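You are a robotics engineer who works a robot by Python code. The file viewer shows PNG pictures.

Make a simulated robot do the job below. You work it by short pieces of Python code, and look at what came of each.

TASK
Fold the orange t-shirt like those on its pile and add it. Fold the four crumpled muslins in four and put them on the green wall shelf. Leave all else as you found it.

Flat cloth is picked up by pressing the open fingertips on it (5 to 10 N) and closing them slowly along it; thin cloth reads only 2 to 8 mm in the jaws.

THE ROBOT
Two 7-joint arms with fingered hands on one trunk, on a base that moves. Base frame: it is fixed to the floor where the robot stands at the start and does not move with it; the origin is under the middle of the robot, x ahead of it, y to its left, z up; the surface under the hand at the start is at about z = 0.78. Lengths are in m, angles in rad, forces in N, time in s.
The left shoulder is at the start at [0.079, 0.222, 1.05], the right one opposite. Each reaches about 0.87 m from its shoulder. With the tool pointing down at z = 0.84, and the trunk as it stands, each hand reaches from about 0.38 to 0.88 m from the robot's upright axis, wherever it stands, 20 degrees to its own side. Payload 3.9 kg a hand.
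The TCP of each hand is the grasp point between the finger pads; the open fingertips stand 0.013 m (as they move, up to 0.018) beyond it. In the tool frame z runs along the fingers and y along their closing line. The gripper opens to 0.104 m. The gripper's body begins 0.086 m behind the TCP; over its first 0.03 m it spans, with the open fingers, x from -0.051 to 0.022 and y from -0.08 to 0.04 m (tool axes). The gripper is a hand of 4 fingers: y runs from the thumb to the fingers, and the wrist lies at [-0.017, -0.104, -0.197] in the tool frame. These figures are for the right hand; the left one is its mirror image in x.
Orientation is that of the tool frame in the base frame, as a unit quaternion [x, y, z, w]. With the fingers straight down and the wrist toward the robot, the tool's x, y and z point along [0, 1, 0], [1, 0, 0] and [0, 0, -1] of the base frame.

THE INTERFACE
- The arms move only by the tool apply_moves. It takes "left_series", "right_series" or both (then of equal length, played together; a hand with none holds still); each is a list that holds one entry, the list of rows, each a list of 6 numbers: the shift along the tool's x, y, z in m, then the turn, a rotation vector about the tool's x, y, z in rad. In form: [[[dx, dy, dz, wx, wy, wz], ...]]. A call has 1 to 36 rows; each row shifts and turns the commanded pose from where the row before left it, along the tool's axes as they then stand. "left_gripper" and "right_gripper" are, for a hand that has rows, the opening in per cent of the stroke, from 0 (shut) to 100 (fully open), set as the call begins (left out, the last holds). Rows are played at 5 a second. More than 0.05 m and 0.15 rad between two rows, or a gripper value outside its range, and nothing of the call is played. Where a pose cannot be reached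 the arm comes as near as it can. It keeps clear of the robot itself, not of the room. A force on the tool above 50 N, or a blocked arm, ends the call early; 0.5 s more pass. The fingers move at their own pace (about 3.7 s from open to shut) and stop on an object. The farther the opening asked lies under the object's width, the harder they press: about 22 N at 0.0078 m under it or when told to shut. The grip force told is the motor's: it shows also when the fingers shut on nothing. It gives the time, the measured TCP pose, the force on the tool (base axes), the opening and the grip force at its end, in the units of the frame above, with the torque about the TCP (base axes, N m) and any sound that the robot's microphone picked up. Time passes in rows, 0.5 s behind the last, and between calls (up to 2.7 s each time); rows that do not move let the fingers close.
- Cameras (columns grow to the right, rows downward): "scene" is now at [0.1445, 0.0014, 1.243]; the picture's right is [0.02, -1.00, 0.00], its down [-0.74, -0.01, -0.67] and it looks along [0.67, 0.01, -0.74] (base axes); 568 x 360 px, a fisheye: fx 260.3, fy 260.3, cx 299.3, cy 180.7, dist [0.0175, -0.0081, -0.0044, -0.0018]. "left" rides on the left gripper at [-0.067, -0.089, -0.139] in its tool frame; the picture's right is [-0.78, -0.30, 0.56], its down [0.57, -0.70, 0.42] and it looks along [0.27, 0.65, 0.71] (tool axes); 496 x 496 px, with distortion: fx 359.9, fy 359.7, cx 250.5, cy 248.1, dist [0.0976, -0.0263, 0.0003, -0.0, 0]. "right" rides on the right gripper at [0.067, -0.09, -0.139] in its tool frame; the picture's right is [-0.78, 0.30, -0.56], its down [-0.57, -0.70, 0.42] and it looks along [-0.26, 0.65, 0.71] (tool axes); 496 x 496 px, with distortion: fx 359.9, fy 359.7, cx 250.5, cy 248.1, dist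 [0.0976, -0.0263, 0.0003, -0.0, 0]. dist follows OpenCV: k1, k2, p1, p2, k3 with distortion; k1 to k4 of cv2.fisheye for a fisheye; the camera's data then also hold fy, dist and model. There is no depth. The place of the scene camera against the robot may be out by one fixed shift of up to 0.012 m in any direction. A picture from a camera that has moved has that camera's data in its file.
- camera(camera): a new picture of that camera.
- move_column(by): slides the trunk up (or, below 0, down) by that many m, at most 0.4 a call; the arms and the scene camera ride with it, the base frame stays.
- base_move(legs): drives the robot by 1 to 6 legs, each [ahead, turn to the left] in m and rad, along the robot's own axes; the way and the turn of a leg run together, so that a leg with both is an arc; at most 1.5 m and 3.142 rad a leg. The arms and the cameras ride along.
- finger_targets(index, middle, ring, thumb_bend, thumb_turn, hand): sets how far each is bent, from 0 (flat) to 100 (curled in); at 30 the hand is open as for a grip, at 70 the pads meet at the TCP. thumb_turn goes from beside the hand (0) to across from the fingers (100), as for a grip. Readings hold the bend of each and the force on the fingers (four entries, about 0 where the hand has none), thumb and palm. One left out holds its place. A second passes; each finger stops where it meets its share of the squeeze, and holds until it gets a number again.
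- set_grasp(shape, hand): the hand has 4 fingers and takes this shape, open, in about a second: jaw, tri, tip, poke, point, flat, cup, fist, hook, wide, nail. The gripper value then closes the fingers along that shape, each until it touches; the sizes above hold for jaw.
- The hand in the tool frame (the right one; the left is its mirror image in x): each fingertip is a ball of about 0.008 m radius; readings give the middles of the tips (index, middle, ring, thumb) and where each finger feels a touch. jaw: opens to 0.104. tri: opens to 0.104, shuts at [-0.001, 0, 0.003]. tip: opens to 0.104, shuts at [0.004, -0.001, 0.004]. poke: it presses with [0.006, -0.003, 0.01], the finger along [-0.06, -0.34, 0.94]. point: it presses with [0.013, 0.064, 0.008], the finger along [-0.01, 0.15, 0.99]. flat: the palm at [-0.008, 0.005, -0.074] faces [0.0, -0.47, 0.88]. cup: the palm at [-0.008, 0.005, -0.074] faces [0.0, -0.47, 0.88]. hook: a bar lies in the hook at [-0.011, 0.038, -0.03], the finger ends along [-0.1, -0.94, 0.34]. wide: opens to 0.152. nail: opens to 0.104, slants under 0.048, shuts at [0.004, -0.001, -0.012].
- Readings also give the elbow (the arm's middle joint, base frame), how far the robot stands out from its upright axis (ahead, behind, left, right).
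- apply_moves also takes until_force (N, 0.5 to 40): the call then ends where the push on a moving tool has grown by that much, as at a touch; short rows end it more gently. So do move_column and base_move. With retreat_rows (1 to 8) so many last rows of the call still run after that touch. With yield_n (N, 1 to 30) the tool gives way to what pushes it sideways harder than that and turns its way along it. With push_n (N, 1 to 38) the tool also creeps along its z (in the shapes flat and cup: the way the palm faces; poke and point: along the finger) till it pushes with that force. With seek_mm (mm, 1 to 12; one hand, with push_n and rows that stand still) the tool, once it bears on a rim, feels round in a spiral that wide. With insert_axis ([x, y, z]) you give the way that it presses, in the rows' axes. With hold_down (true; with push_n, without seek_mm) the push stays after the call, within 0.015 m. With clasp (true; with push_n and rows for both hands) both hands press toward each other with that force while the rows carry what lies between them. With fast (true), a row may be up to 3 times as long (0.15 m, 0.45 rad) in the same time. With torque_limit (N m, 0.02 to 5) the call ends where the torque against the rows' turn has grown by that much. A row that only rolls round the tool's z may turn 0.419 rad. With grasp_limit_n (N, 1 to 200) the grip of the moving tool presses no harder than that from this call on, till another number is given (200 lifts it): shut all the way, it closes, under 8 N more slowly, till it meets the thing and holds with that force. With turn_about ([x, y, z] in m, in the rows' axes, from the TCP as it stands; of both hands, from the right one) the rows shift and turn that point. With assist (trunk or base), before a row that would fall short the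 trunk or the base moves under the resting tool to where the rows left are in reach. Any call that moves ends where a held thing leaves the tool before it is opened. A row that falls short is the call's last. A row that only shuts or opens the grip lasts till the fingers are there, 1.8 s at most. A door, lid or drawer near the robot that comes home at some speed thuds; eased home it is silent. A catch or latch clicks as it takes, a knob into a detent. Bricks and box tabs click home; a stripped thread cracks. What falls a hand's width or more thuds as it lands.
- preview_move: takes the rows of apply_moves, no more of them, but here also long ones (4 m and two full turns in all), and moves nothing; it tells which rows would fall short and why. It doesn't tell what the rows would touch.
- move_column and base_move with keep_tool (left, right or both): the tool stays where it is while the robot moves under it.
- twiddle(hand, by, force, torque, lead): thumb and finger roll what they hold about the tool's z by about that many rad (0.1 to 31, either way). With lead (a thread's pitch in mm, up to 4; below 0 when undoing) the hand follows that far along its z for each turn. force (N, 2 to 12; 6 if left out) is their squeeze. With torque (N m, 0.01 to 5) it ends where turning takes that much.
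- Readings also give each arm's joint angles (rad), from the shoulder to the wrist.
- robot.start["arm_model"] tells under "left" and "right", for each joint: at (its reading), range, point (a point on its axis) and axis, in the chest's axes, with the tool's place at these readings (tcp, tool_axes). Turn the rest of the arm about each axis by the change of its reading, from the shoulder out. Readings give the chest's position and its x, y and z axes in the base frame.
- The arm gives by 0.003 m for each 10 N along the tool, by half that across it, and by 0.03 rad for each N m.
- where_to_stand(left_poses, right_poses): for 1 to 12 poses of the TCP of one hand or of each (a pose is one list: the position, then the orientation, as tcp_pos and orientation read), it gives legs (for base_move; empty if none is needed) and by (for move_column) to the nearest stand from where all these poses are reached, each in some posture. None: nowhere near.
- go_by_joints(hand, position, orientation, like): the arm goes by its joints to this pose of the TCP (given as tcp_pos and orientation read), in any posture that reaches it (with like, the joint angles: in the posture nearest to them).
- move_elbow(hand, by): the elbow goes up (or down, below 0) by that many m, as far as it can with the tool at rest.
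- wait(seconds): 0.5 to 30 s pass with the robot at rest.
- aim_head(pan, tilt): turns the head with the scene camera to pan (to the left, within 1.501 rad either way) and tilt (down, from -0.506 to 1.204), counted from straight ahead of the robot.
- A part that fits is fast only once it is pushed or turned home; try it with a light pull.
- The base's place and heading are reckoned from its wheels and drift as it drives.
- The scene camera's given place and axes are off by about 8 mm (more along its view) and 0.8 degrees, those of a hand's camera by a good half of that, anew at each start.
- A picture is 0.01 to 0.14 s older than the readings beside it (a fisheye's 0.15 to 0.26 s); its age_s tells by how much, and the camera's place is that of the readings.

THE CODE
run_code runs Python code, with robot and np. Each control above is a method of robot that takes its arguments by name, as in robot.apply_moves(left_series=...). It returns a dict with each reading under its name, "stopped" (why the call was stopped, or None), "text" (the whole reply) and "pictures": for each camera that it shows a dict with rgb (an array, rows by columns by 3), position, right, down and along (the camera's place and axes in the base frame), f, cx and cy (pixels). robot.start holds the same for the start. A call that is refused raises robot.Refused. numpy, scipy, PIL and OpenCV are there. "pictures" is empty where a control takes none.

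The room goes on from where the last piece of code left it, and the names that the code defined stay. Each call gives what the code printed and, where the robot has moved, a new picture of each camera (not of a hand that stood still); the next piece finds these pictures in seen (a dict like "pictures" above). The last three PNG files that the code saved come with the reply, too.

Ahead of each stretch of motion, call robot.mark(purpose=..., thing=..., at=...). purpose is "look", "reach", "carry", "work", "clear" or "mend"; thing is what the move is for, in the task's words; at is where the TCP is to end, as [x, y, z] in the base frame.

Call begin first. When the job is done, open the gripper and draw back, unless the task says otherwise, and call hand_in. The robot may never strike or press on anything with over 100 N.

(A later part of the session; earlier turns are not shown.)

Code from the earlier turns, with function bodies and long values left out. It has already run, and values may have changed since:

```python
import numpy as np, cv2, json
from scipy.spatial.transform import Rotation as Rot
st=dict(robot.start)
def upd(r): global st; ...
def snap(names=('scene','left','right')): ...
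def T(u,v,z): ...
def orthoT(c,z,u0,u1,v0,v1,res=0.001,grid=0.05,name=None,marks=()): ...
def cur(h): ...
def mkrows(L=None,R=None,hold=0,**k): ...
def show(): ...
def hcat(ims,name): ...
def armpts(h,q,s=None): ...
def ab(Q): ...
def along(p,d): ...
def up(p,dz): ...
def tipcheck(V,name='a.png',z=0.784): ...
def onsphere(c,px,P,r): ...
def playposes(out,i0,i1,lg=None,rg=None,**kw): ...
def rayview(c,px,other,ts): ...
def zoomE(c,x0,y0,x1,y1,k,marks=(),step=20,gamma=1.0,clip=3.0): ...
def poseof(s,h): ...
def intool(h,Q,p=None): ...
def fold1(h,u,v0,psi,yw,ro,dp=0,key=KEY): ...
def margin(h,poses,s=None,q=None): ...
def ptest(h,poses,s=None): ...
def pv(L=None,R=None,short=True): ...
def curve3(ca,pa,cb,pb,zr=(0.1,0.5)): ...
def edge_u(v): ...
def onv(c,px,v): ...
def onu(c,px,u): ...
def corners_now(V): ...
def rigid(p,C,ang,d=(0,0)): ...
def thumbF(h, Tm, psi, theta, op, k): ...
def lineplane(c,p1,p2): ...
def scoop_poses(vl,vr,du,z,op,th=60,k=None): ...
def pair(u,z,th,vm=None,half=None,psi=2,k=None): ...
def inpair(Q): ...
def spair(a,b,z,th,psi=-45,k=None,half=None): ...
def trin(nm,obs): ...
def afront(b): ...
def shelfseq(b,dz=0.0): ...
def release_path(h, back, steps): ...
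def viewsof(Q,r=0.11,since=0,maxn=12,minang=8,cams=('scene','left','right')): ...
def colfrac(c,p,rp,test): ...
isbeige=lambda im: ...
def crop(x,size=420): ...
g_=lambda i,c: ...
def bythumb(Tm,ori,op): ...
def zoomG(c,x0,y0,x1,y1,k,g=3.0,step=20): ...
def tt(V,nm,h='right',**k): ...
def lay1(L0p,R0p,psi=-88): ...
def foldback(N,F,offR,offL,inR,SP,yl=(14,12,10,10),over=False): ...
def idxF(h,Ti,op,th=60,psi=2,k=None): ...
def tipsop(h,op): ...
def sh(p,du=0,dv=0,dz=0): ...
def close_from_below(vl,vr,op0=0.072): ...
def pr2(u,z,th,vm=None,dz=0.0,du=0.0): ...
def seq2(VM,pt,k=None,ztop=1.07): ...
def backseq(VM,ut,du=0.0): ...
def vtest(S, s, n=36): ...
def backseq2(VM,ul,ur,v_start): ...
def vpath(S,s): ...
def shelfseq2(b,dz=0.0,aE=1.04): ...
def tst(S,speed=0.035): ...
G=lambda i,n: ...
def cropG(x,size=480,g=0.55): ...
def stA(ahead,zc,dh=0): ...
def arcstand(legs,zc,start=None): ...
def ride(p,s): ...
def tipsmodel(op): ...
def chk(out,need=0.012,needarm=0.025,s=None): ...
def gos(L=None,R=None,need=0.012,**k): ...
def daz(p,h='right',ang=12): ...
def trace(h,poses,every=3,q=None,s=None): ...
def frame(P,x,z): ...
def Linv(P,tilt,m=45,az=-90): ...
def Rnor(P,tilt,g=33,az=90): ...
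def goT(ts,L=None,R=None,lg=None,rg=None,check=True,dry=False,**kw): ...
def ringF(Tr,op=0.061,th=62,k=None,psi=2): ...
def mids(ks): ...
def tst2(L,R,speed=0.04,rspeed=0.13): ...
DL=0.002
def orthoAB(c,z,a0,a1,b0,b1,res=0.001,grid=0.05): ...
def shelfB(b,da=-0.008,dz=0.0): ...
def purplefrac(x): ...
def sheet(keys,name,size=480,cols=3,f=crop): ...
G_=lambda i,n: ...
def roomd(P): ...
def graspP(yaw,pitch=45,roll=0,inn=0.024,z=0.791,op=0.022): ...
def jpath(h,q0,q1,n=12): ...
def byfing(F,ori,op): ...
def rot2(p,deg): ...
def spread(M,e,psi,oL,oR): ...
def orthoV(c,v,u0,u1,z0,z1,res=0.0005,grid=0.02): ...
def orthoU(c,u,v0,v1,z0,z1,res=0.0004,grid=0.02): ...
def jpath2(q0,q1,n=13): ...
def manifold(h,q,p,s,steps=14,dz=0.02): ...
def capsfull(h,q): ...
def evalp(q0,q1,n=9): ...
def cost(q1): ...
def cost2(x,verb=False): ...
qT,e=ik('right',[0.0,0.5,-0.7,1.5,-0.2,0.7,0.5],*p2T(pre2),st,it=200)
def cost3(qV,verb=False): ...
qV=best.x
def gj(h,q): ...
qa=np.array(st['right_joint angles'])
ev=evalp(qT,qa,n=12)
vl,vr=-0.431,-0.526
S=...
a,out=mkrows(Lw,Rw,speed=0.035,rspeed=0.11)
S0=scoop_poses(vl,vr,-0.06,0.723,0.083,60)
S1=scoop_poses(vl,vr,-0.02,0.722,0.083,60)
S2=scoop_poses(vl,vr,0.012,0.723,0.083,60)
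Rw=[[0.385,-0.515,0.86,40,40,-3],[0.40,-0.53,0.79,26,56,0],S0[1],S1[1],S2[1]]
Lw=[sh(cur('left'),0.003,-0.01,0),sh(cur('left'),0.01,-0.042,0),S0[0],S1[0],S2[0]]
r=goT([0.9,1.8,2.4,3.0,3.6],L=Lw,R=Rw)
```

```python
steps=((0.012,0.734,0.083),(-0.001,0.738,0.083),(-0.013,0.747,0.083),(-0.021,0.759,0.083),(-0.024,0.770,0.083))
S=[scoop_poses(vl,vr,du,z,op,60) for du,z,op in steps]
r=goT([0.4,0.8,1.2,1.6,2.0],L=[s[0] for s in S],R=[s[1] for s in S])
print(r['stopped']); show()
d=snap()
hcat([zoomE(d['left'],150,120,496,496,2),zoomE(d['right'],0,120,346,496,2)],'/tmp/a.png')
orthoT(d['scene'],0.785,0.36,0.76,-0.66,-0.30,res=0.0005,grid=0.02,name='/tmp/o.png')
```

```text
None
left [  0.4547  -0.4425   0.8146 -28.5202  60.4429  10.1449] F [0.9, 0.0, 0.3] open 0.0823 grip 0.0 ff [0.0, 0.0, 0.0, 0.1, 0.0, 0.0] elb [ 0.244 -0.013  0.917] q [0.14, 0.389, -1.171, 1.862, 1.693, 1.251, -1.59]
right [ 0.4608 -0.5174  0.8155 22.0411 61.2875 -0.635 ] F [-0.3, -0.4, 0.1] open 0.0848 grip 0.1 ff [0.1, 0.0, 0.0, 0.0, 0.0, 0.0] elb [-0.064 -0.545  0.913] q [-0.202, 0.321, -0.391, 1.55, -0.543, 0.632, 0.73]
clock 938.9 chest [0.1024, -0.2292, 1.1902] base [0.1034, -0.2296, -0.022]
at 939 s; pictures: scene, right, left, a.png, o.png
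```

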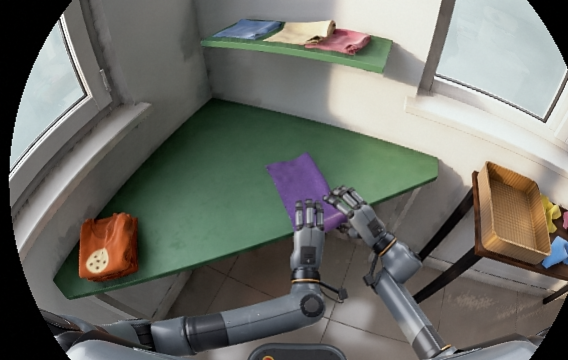

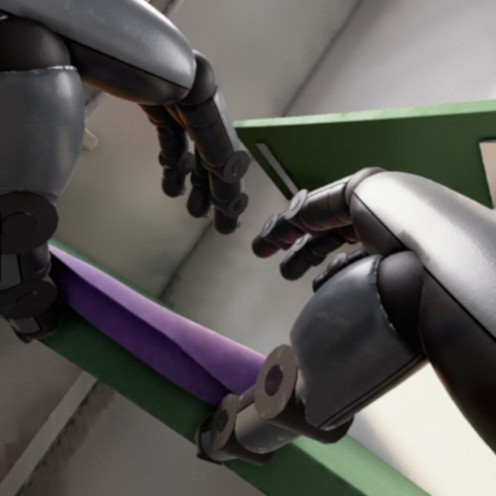

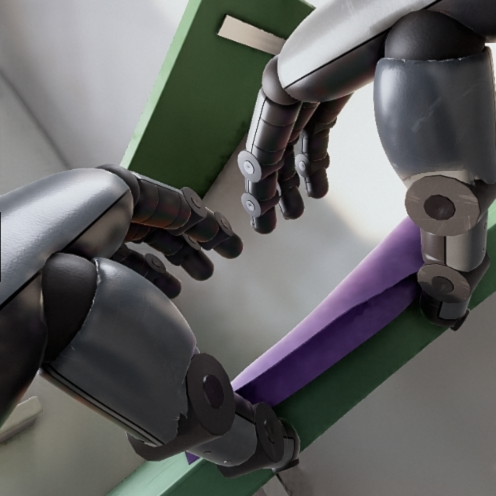

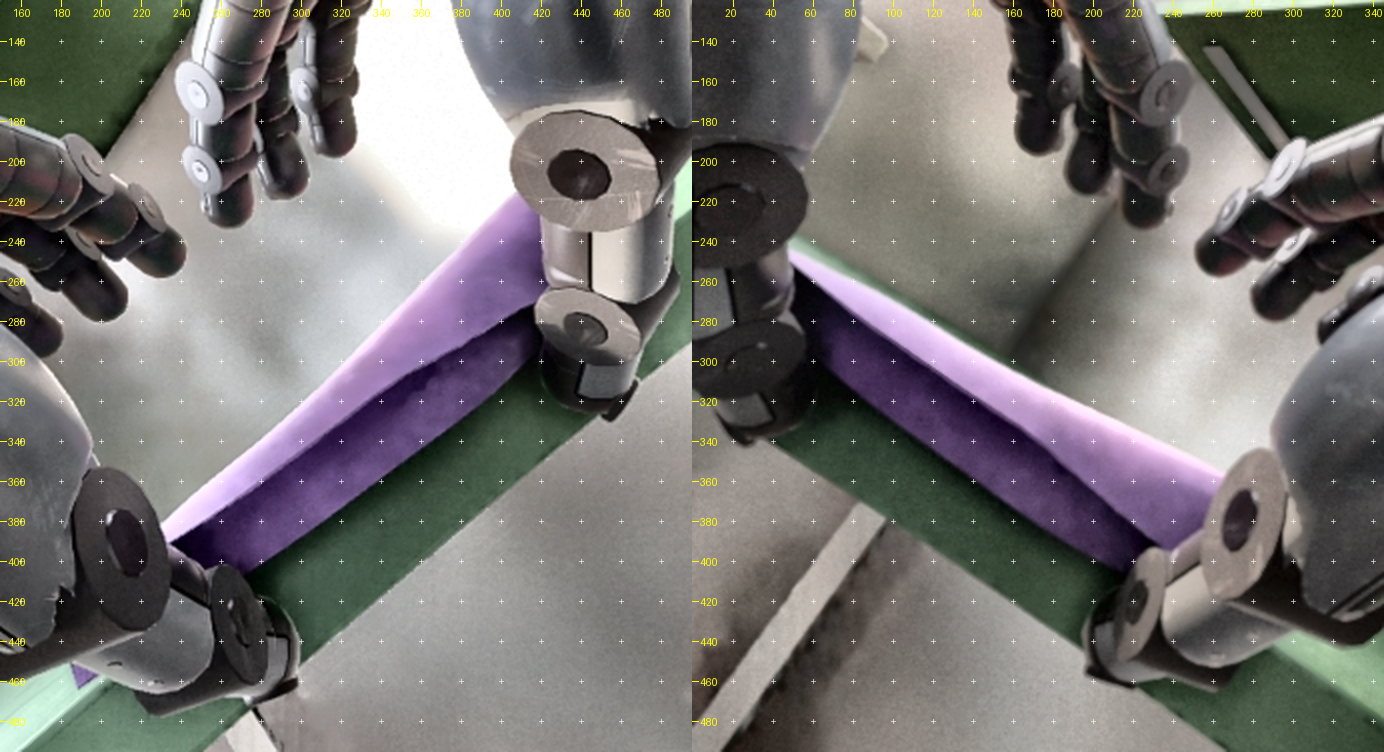

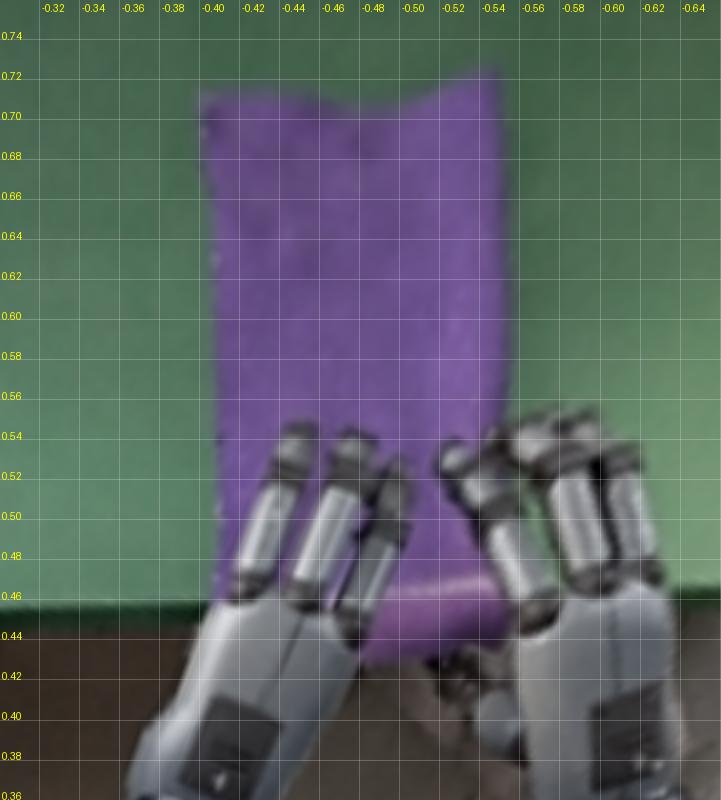

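```python
for h in('left','right'): print(h,'thumb',np.round(along(cur(h),[0,-st[h+'_opening']/2-0.009,0.002])[:3],4))
thl=along(cur('left'),[0,-st['left_opening']/2-0.009,0.002]); thr=along(cur('right'),[0,-st['right_opening']/2-0.009,0.002])
zoomE(d['scene'],300,200,370,255,12,step=10,marks=[thl,thr]).save('/tmp/b.png')
hcat([zoomE(d['left'],340,200,496,350,4.5,marks=[thr,sh(thr,-0.01,0,0.008),sh(thr,-0.02,0,0.006)]),zoomE(d['right'],150,330,306,480,4.5,marks=[thr,sh(thr,-0.01,0,0.008),sh(thr,-0.02,0,0.006)])],'/tmp/a.png')
for Q,e in curve3(d['left'],[(240,387),(290,352),(330,321),(370,294),(400,279),(419,270)],d['right'],[(48,250),(90,288),(130,316),(170,344),(205,373),(238,395)],zr=(0.12,0.35)): print(np.round(Q,4),round(e,1))
```

```text
left thumb [ 0.4346 -0.4312  0.77  ]
right thumb [ 0.4395 -0.526   0.7695]
[ 0.4072 -0.4373  0.7955] 0.0
[ 0.3966 -0.4578  0.7949] 1.9
[ 0.3955 -0.4737  0.7949] 4.4
[ 0.3924 -0.4884  0.7942] 2.0
[ 0.4024 -0.5023  0.7916] 0.1
[ 0.4268 -0.5193  0.7883] 0.0
at 939 s; pictures: b.png, a.png
```

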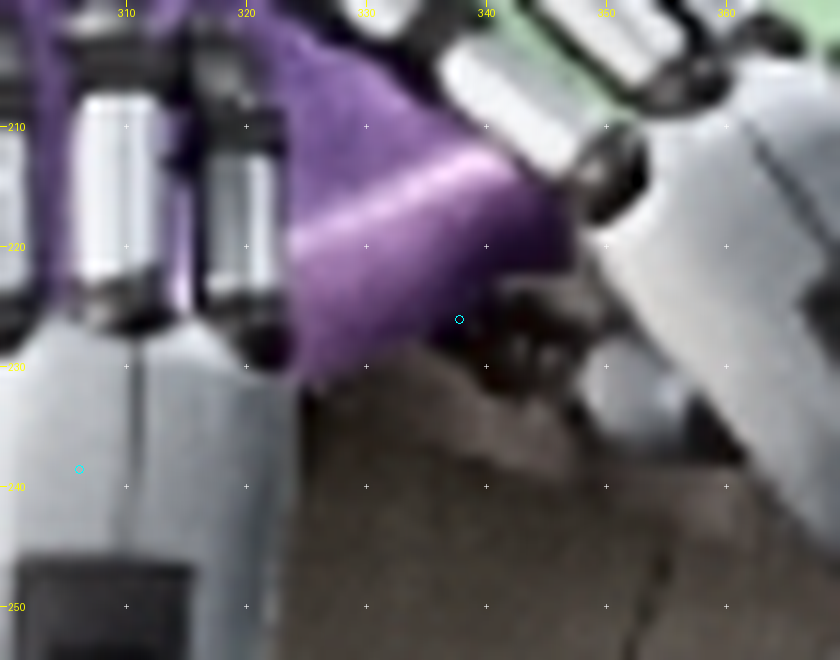

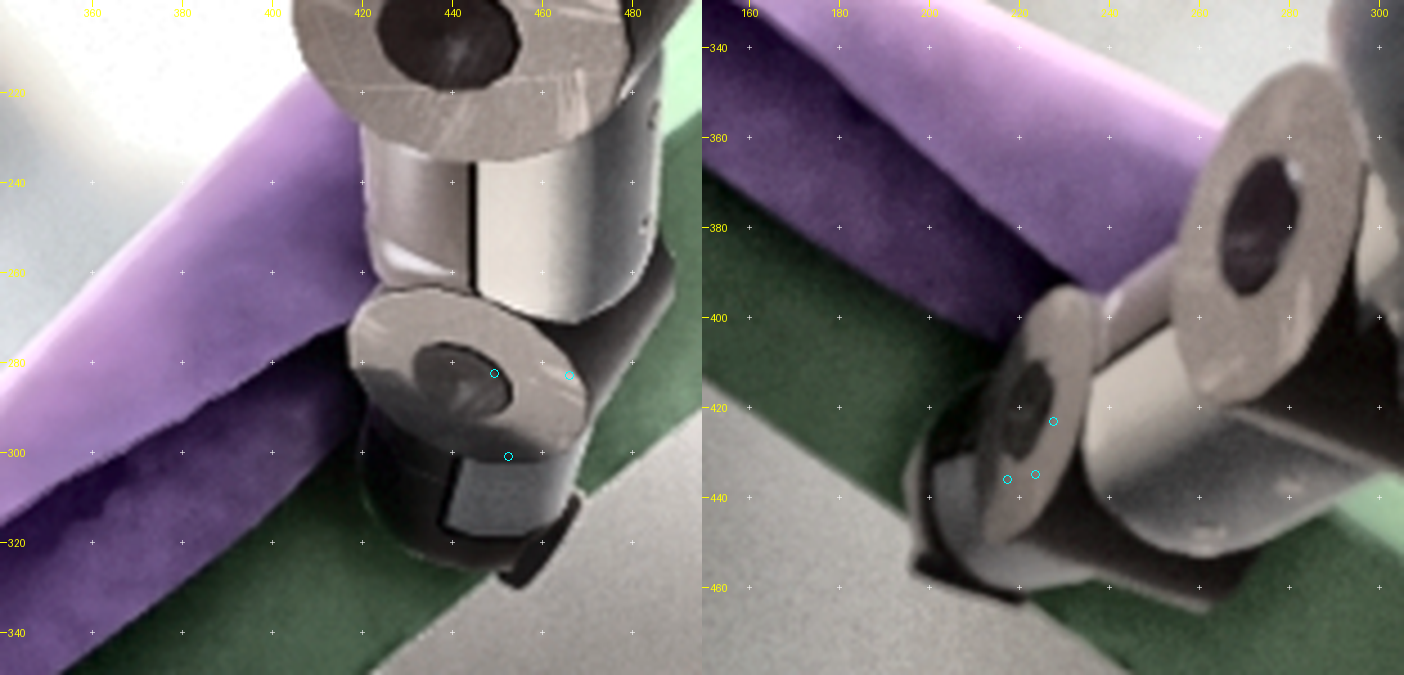

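```python
stp=((-0.030,-0.033,0.780),(-0.031,-0.036,0.791),(-0.026,-0.028,0.796),(-0.020,-0.020,0.797))
S=[(scoop_poses(vl,vr,dl,z,0.083,60)[0],scoop_poses(vl,vr,dr,z,0.083,60)[1]) for dl,dr,z in stp]
r=goT([0.4,0.8,1.2,1.6],L=[s[0] for s in S],R=[s[1] for s in S])
print(r['stopped']); show()
d=snap()
thl=along(cur('left'),[0,-st['left_opening']/2-0.009,0.002]); thr=along(cur('right'),[0,-st['right_opening']/2-0.009,0.002])
zoomE(d['scene'],300,195,370,250,12,step=10,marks=[thl,thr]).save('/tmp/b.png')
hcat([zoomE(d['left'],150,170,496,496,2),zoomE(d['right'],0,170,346,496,2)],'/tmp/a.png')
```

```text
None
left [  0.4594  -0.4423   0.8421 -28.4357  61.0672   9.2297] F [0.6, 0.2, 0.5] open 0.0823 grip 0.1 ff [0.0, 0.0, 0.0, 0.0, 0.0, 0.1] elb [ 0.247 -0.004  0.92 ] q [0.138, 0.419, -1.14, 1.953, 1.724, 1.227, -1.646]
right [ 0.4638 -0.5176  0.8417 22.4162 61.3146 -0.5601] F [-0.3, 0.0, 0.2] open 0.0848 grip 0.0 ff [0.0, 0.1, 0.1, 0.0, 0.1, 0.0] elb [-0.068 -0.557  0.917] q [-0.201, 0.363, -0.4, 1.632, -0.553, 0.576, 0.787]
clock 940.9 chest [0.1025, -0.2293, 1.1902] base [0.1034, -0.2296, -0.022]
at 941 s; pictures: scene, right, left, b.png, a.png
```

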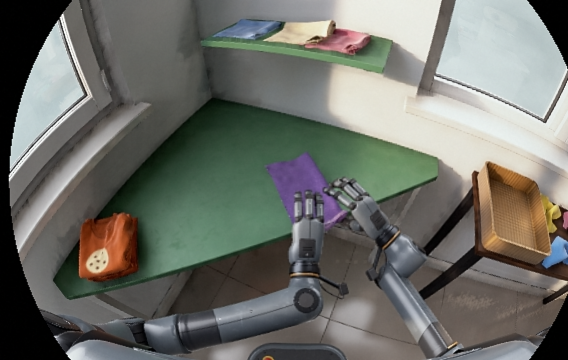

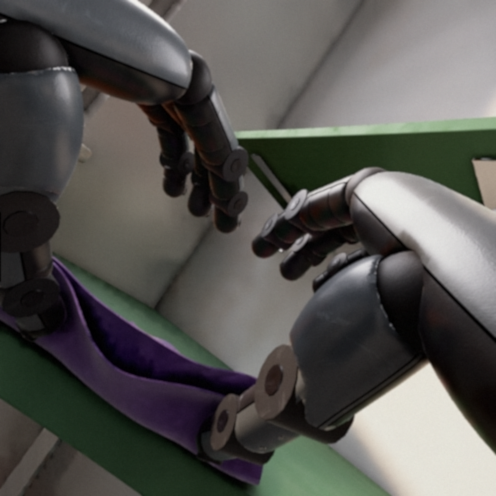

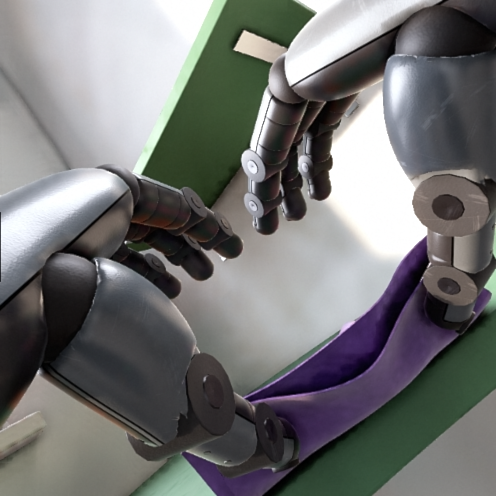

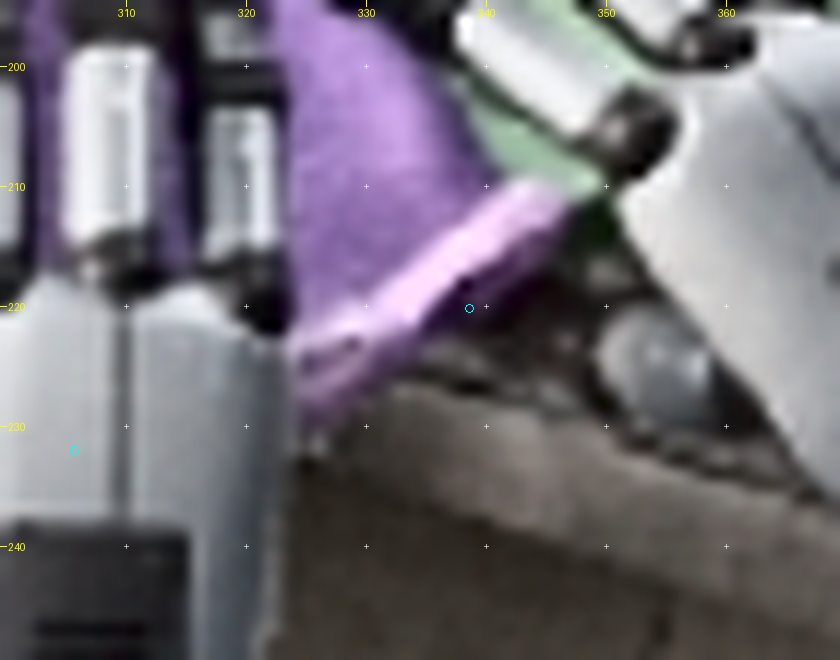

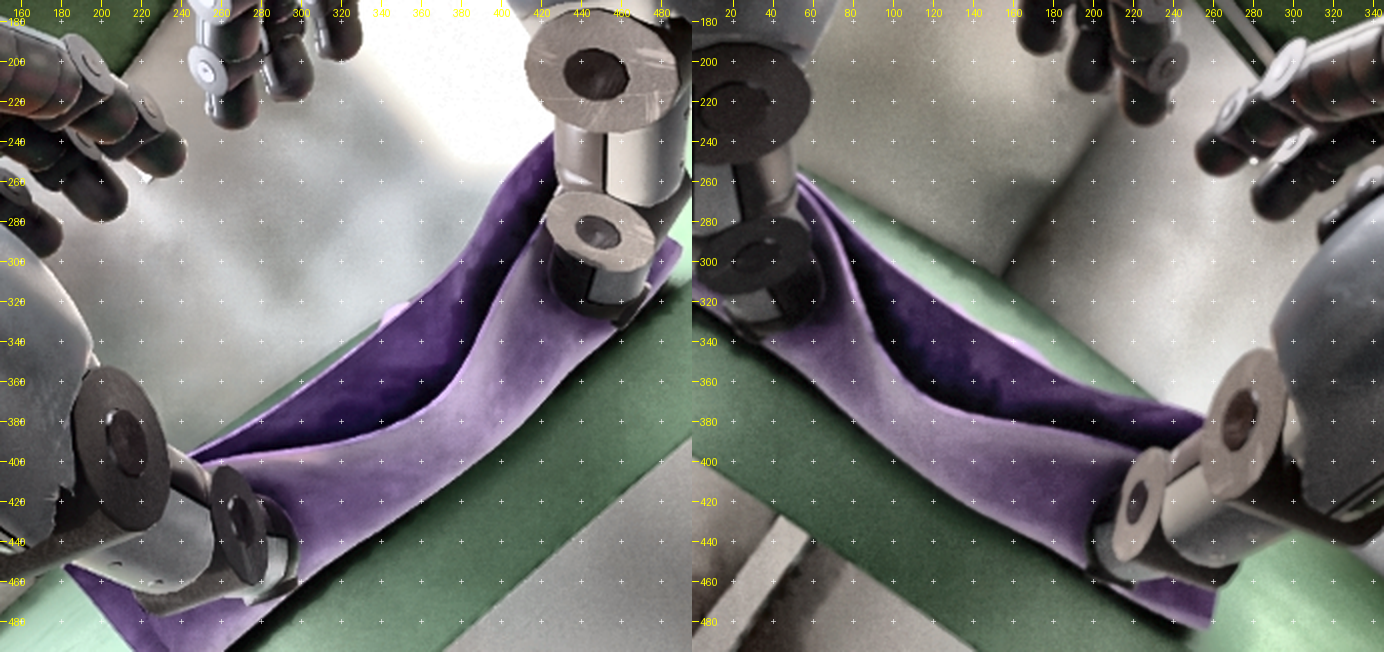

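```python
steps=((-0.021,0.795,0.065),(-0.022,0.793,0.037),(-0.022,0.792,0.009),(-0.022,0.792,0),(-0.022,0.792,0))
S=[scoop_poses(vl,vr,du,z,op,60) for du,z,op in steps]
r=goT([0.6,1.6,2.6,3.0,3.4],L=[s[0] for s in S],R=[s[1] for s in S],lg=0,rg=0)
print(r['stopped']); show()
d=snap()
hcat([zoomE(d['left'],150,120,496,496,2),zoomE(d['right'],0,120,346,496,2)],'/tmp/a.png')
orthoT(d['scene'],0.787,0.36,0.76,-0.66,-0.30,res=0.0005,grid=0.02,name='/tmp/o.png')
```

```text
None
left [  0.4393  -0.4327   0.8009 -28.4684  61.1135   9.9123] F [0.9, -0.2, 0.7] open 0.0 grip 21.8 ff [0.0, 0.0, 0.0, 0.1, 0.0, 0.0] elb [ 0.237 -0.007  0.916] q [0.115, 0.398, -1.213, 1.843, 1.637, 1.283, -1.541]
right [ 0.4432 -0.5247  0.801  22.6979 61.7228 -1.4104] F [-0.2, -0.1, 0.3] open 0.0 grip 21.7 ff [0.0, 0.0, 0.1, 0.0, 0.0, 0.1] elb [-0.074 -0.544  0.915] q [-0.236, 0.328, -0.379, 1.527, -0.52, 0.693, 0.689]
clock 944.8 chest [0.1025, -0.2293, 1.1903] base [0.1034, -0.2296, -0.022]
at 945 s; pictures: scene, right, left, a.png, o.png
```

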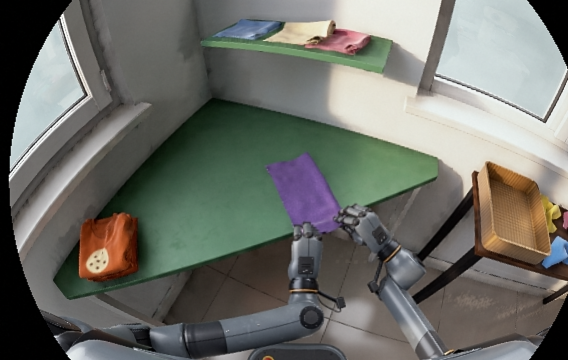

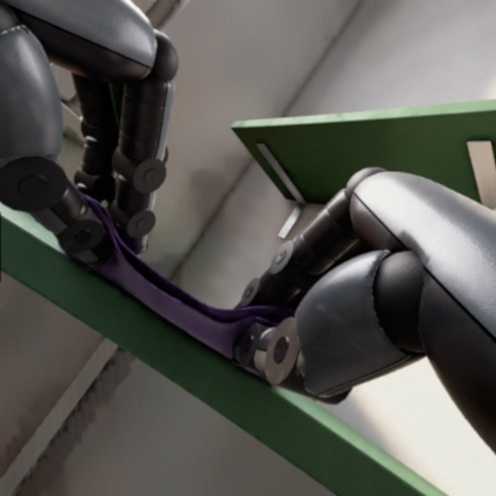

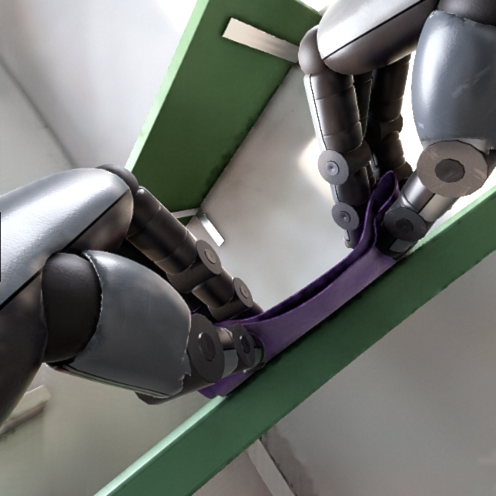

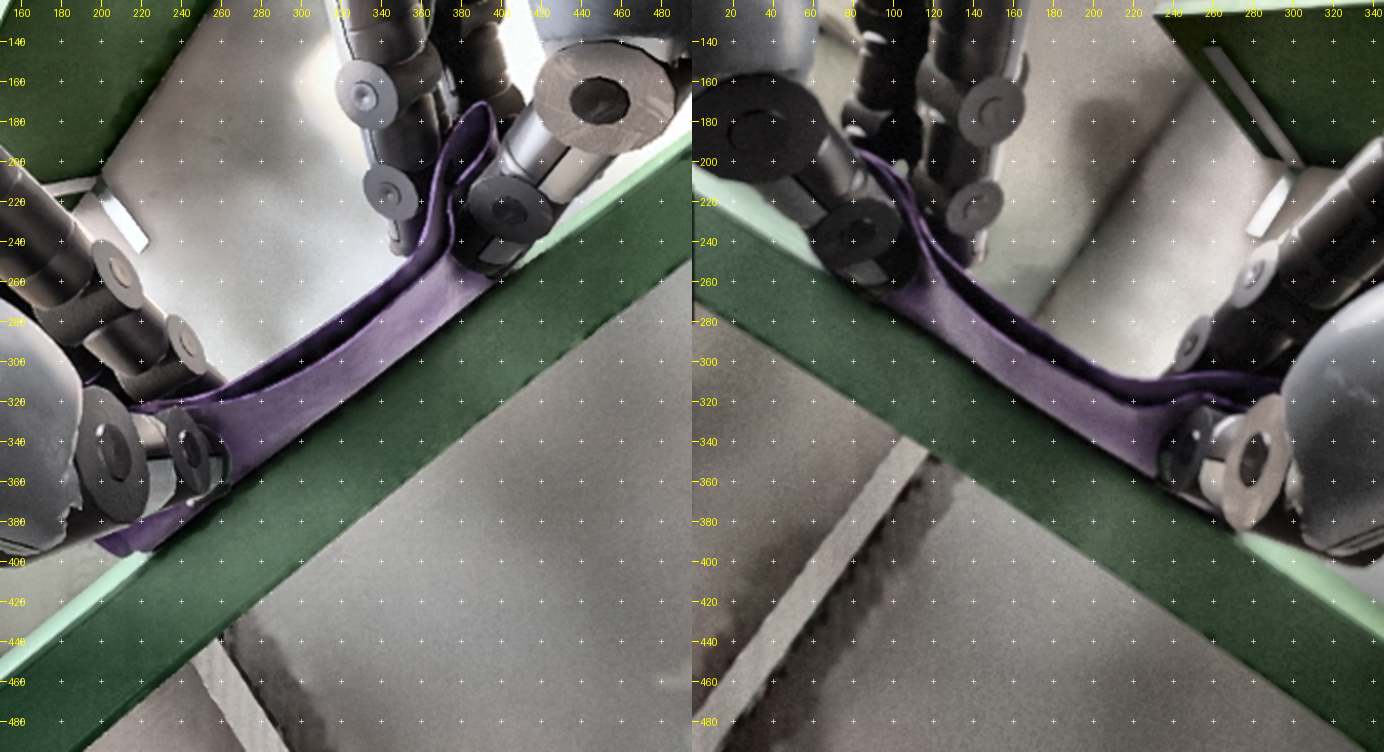

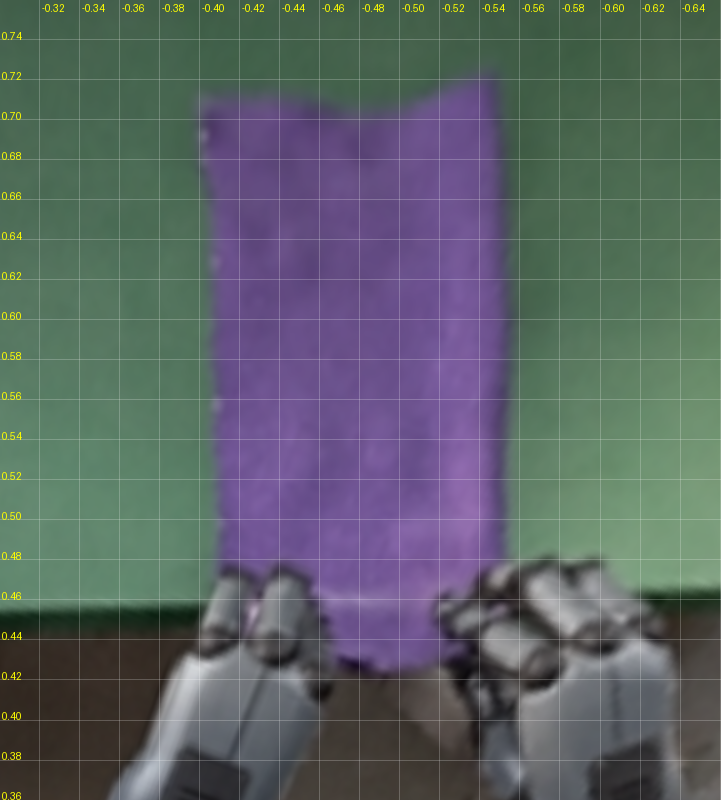

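```python
HALF=0.0445; VM=-0.465
robot.mark(purpose='work',thing='purple muslin',at=list(T(0.64,VM,0.876)))
r=upd(robot.move_column(by=0.124)); print(r['stopped']); show()
lift,lay=seq2(VM,25)
S=lift[2:]+lay[:2]
print(tst(lift[2:]+lay,0.03))
r=gos(L=[s[0] for s in lift[2:]],R=[s[1] for s in lift[2:]],speed=0.025); print(r['stopped']); show(); d=snap()
```

```text
None
left [  0.4395  -0.4329   0.9239 -28.4684  61.1135   9.9123] F [0.9, -0.1, 0.4] open 0.0 grip 21.9 ff [0.0, 0.1, 0.0, 0.1, 0.0, 0.0] elb [ 0.237 -0.007  1.04 ] q [0.117, 0.398, -1.215, 1.84, 1.637, 1.285, -1.539]
right [ 0.4437 -0.5246  0.924  22.4728 61.6644 -1.3298] F [-0.2, 0.1, 0.3] open 0.0 grip 21.6 ff [0.0, 0.1, 0.0, 0.0, 0.0, 0.0] elb [-0.073 -0.542  1.039] q [-0.236, 0.319, -0.372, 1.52, -0.531, 0.698, 0.695]
clock 947.1 chest [0.103, -0.2294, 1.3144] base [0.1034, -0.2296, -0.022]
['every row is in reach']
None
left [  0.4262  -0.4201   1.0701 -14.5195  28.6199  -9.7722] F [0.6, 0.2, 0.3] open 0.0 grip 22.1 ff [0.0, 0.1, 0.1, 0.0, 0.0, 0.0] elb [ 0.253 -0.007  1.045] q [0.126, 0.398, -0.749, 2.459, 2.674, 1.459, -2.19]
right [ 0.4289 -0.5095  1.0718 12.7717 27.5516 12.383 ] F [-0.5, -0.2, -0.3] open 0.0 grip 21.4 ff [0.0, 0.1, 0.0, 0.0, 0.0, 0.0] elb [-0.024 -0.773  1.278] q [0.475, 1.454, -1.059, 2.283, -0.265, -0.213, 1.656]
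clock 949.5 chest [0.1026, -0.2296, 1.3141] base [0.1034, -0.2296, -0.022]
at 950 s; pictures: scene, right, left
```

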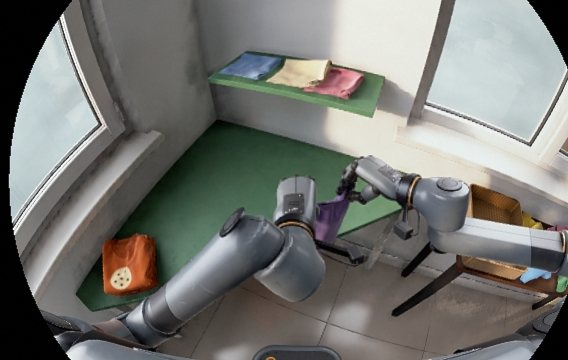

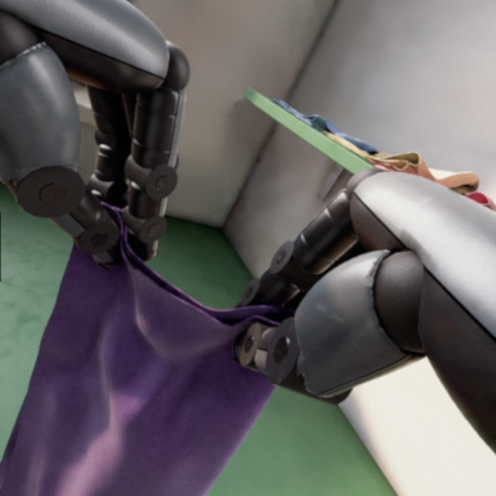

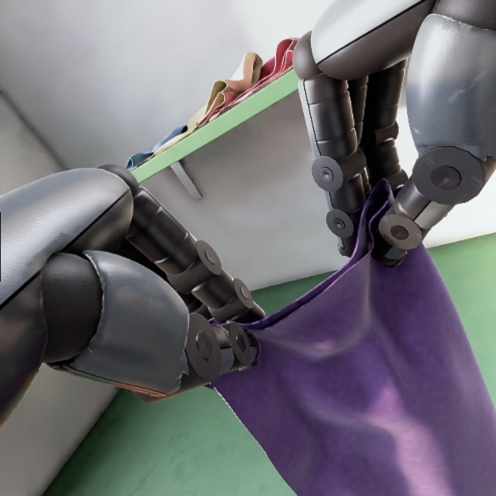

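```python
d=snap(('scene',)); zoomE(d['scene'],300,170,380,260,8,step=10).save('/tmp/a.png')
lift,lay=seq2(VM,25); lay[-1]=pr2(0.642,0.878,25,VM,dz=DL)
r=gos(L=[s[0] for s in lay],R=[s[1] for s in lay],speed=0.02); print(r['stopped']); show(); d=snap()
orthoT(d['scene'],0.785,0.38,0.70,-0.62,-0.30,res=0.0005,grid=0.02,name='/tmp/o.png')
zoomE(d['scene'],270,180,350,265,9,step=10).save('/tmp/b.png')
```

```text
None
left [  0.6407  -0.4197   0.8765 -14.2569  28.3728  -9.5741] F [0.4, 0.2, 0.6] open 0.0 grip 22.4 ff [0.0, 0.2, 0.0, 0.0, 0.0, 0.0] elb [ 0.315 -0.026  1.068] q [0.337, 0.429, -0.614, 1.548, 2.768, 0.737, -1.929]
right [ 0.6434 -0.5094  0.8782 13.0255 27.0344 12.0218] F [0.0, 0.1, -0.1] open 0.0 grip 22.1 ff [0.1, 0.0, 0.0, 0.1, 0.1, 0.0] elb [ 0.162 -0.643  1.125] q [0.709, 0.49, -1.154, 0.995, -0.155, 0.14, 1.3]
clock 956.5 chest [0.1027, -0.2295, 1.3139] base [0.1034, -0.2296, -0.022]
at 957 s; pictures: scene, right, left, a.png, o.png, b.png
```

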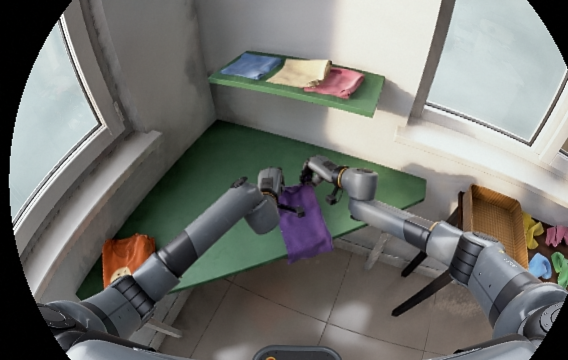

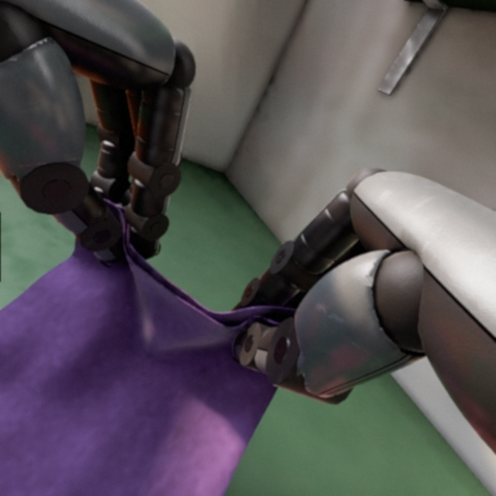

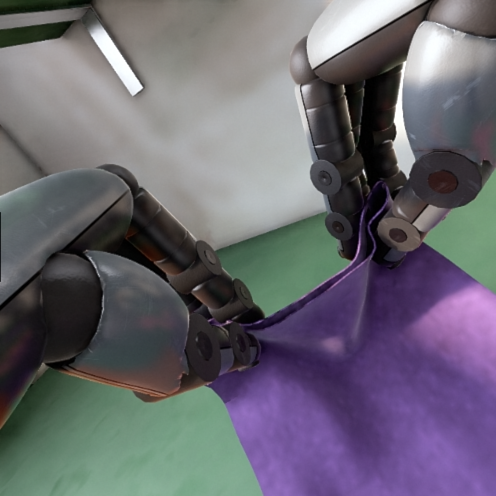

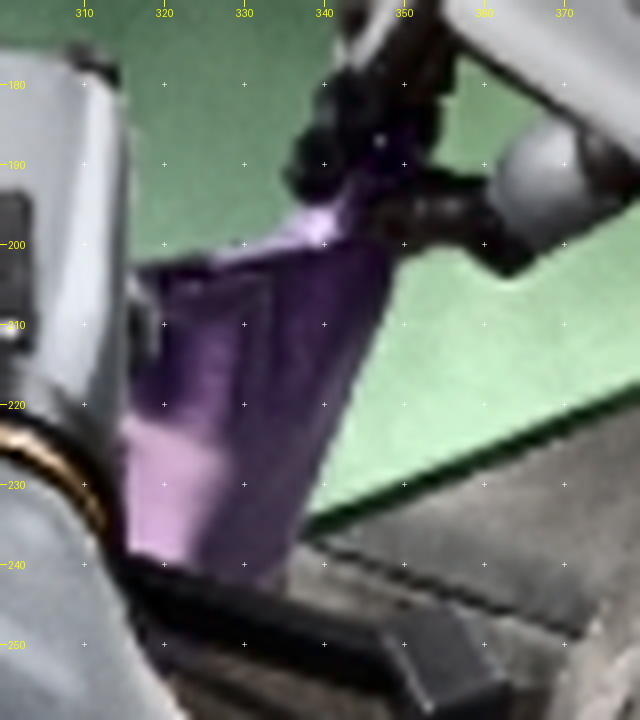

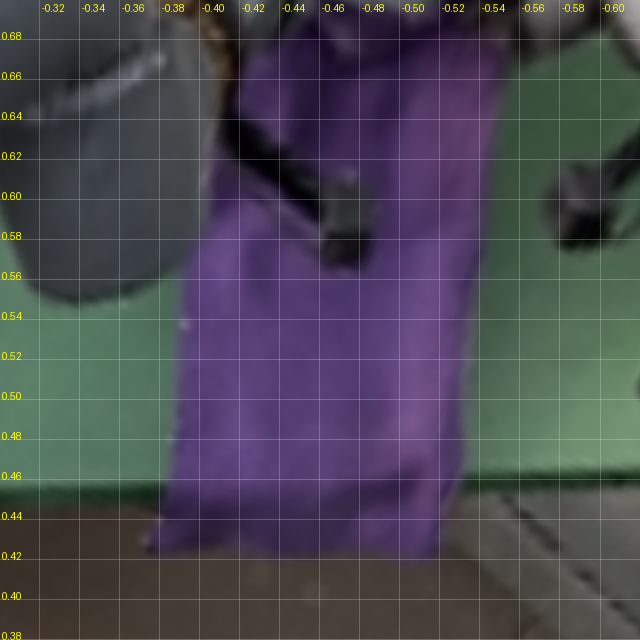

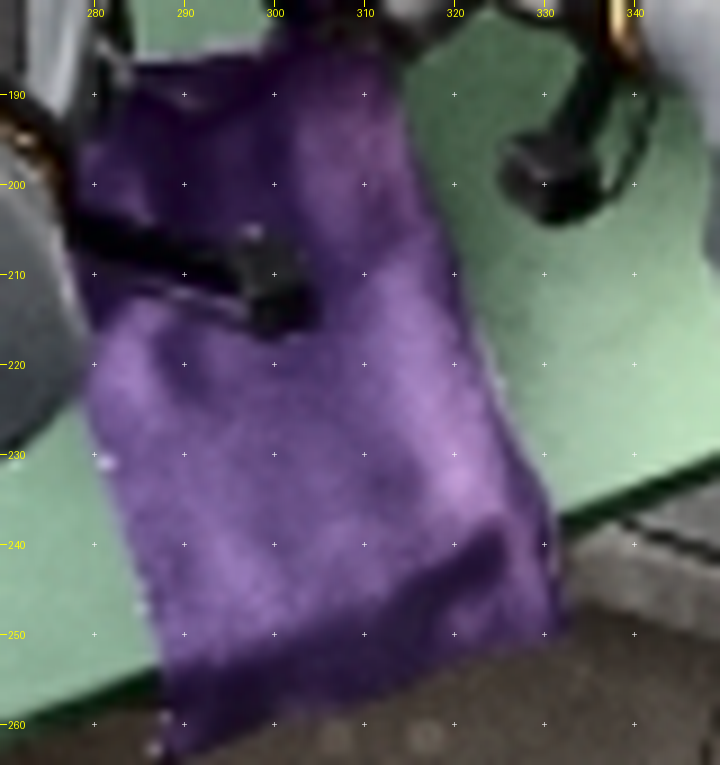

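```python
p=pr2(0.655,0.878,25,VM+0.002,dz=DL)
r=gos(L=[p[0]],R=[p[1]],speed=0.006); print(r['stopped']); show(); d=snap()
orthoT(d['scene'],0.785,0.38,0.70,-0.62,-0.30,res=0.0005,grid=0.02,name='/tmp/o.png')
zoomE(d['scene'],270,180,350,265,9,step=10).save('/tmp/b.png')
```

```text
None
left [  0.6532  -0.4184   0.8765 -14.2569  28.3728  -9.5741] F [0.6, 0.2, 0.3] open 0.0 grip 22.5 ff [0.0, 0.0, 0.0, 0.0, 0.0, 0.1] elb [ 0.322 -0.027  1.072] q [0.365, 0.435, -0.611, 1.51, 2.789, 0.716, -1.93]
right [ 0.657  -0.5082  0.8789 13.0394 27.882  12.222 ] F [-0.5, 0.0, -0.2] open 0.0 grip 22.0 ff [0.1, 0.0, 0.0, 0.1, 0.0, 0.0] elb [ 0.172 -0.632  1.125] q [0.731, 0.442, -1.143, 0.913, -0.14, 0.175, 1.278]
clock 960.7 chest [0.1031, -0.2293, 1.3139] base [0.1034, -0.2296, -0.022]
at 961 s; pictures: scene, right, left, o.png, b.png
```

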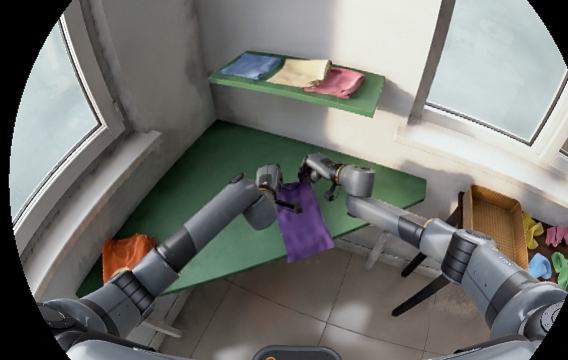

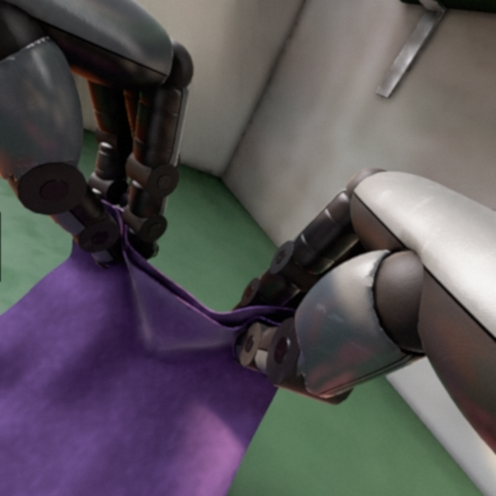

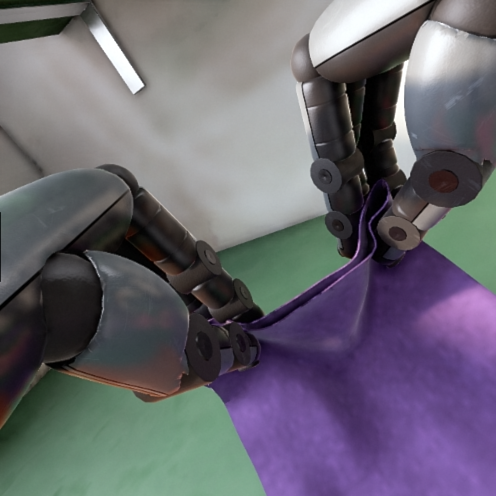

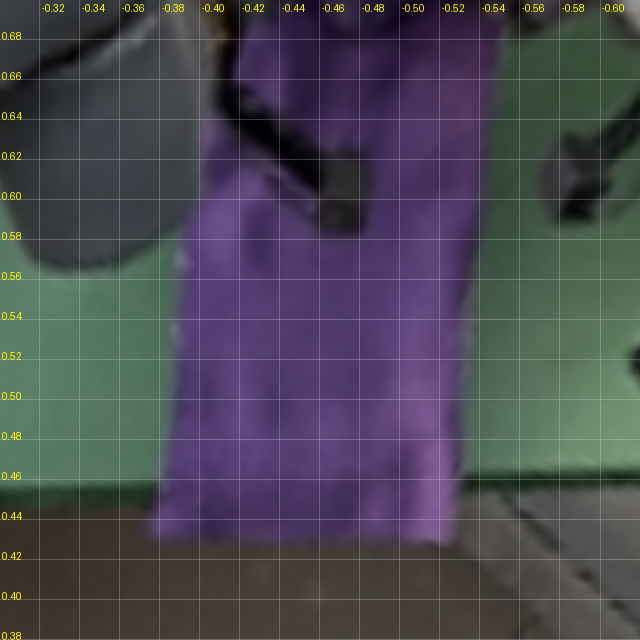

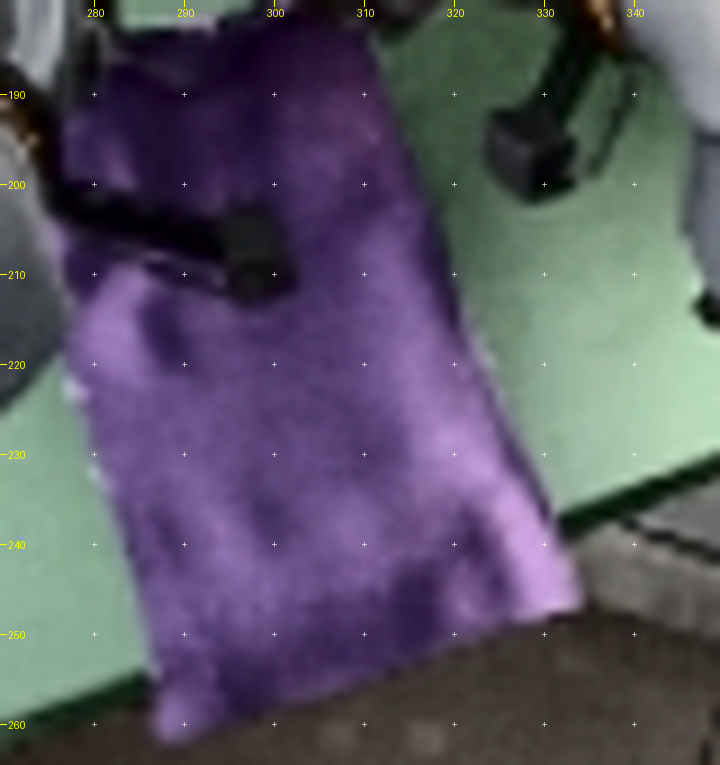

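```python
S=backseq2(-0.453,0.450,0.450,-0.463)
robot.mark(purpose='work',thing='purple muslin',at=list(T(0.45,-0.453,0.804)))
r=gos(L=[s[0] for s in S[:4]],R=[s[1] for s in S[:4]],speed=0.02,need=0.003)
print(r['stopped']); show()
d=snap()
orthoT(d['scene'],0.79,0.38,0.70,-0.62,-0.30,res=0.0005,grid=0.02,name='/tmp/o.png')
hcat([zoomE(d['left'],150,170,496,496,2),zoomE(d['right'],0,170,346,496,2)],'/tmp/a.png')
```

```text
None
left [  0.4594  -0.4089   0.8115 -21.9198  52.1773   1.5356] F [0.7, 0.1, 0.6] open 0.0 grip 22.0 ff [0.0, 0.0, 0.0, 0.0, 0.0, 0.0] elb [ 0.186 -0.021  1.028] q [-0.038, 0.272, -1.012, 1.55, 1.532, 1.025, -1.279]
right [ 0.4617 -0.4959  0.8116 17.5797 51.6704  4.54  ] F [-0.1, -0.4, 0.1] open 0.0 grip 21.8 ff [0.1, 0.1, 0.0, 0.0, 0.1, 0.0] elb [-0.026 -0.537  1.029] q [-0.093, 0.251, -0.496, 1.187, -0.419, 0.653, 0.567]
clock 964.5 chest [0.1027, -0.2293, 1.3139] base [0.1034, -0.2296, -0.022]
at 965 s; pictures: scene, right, left, o.png, a.png
```

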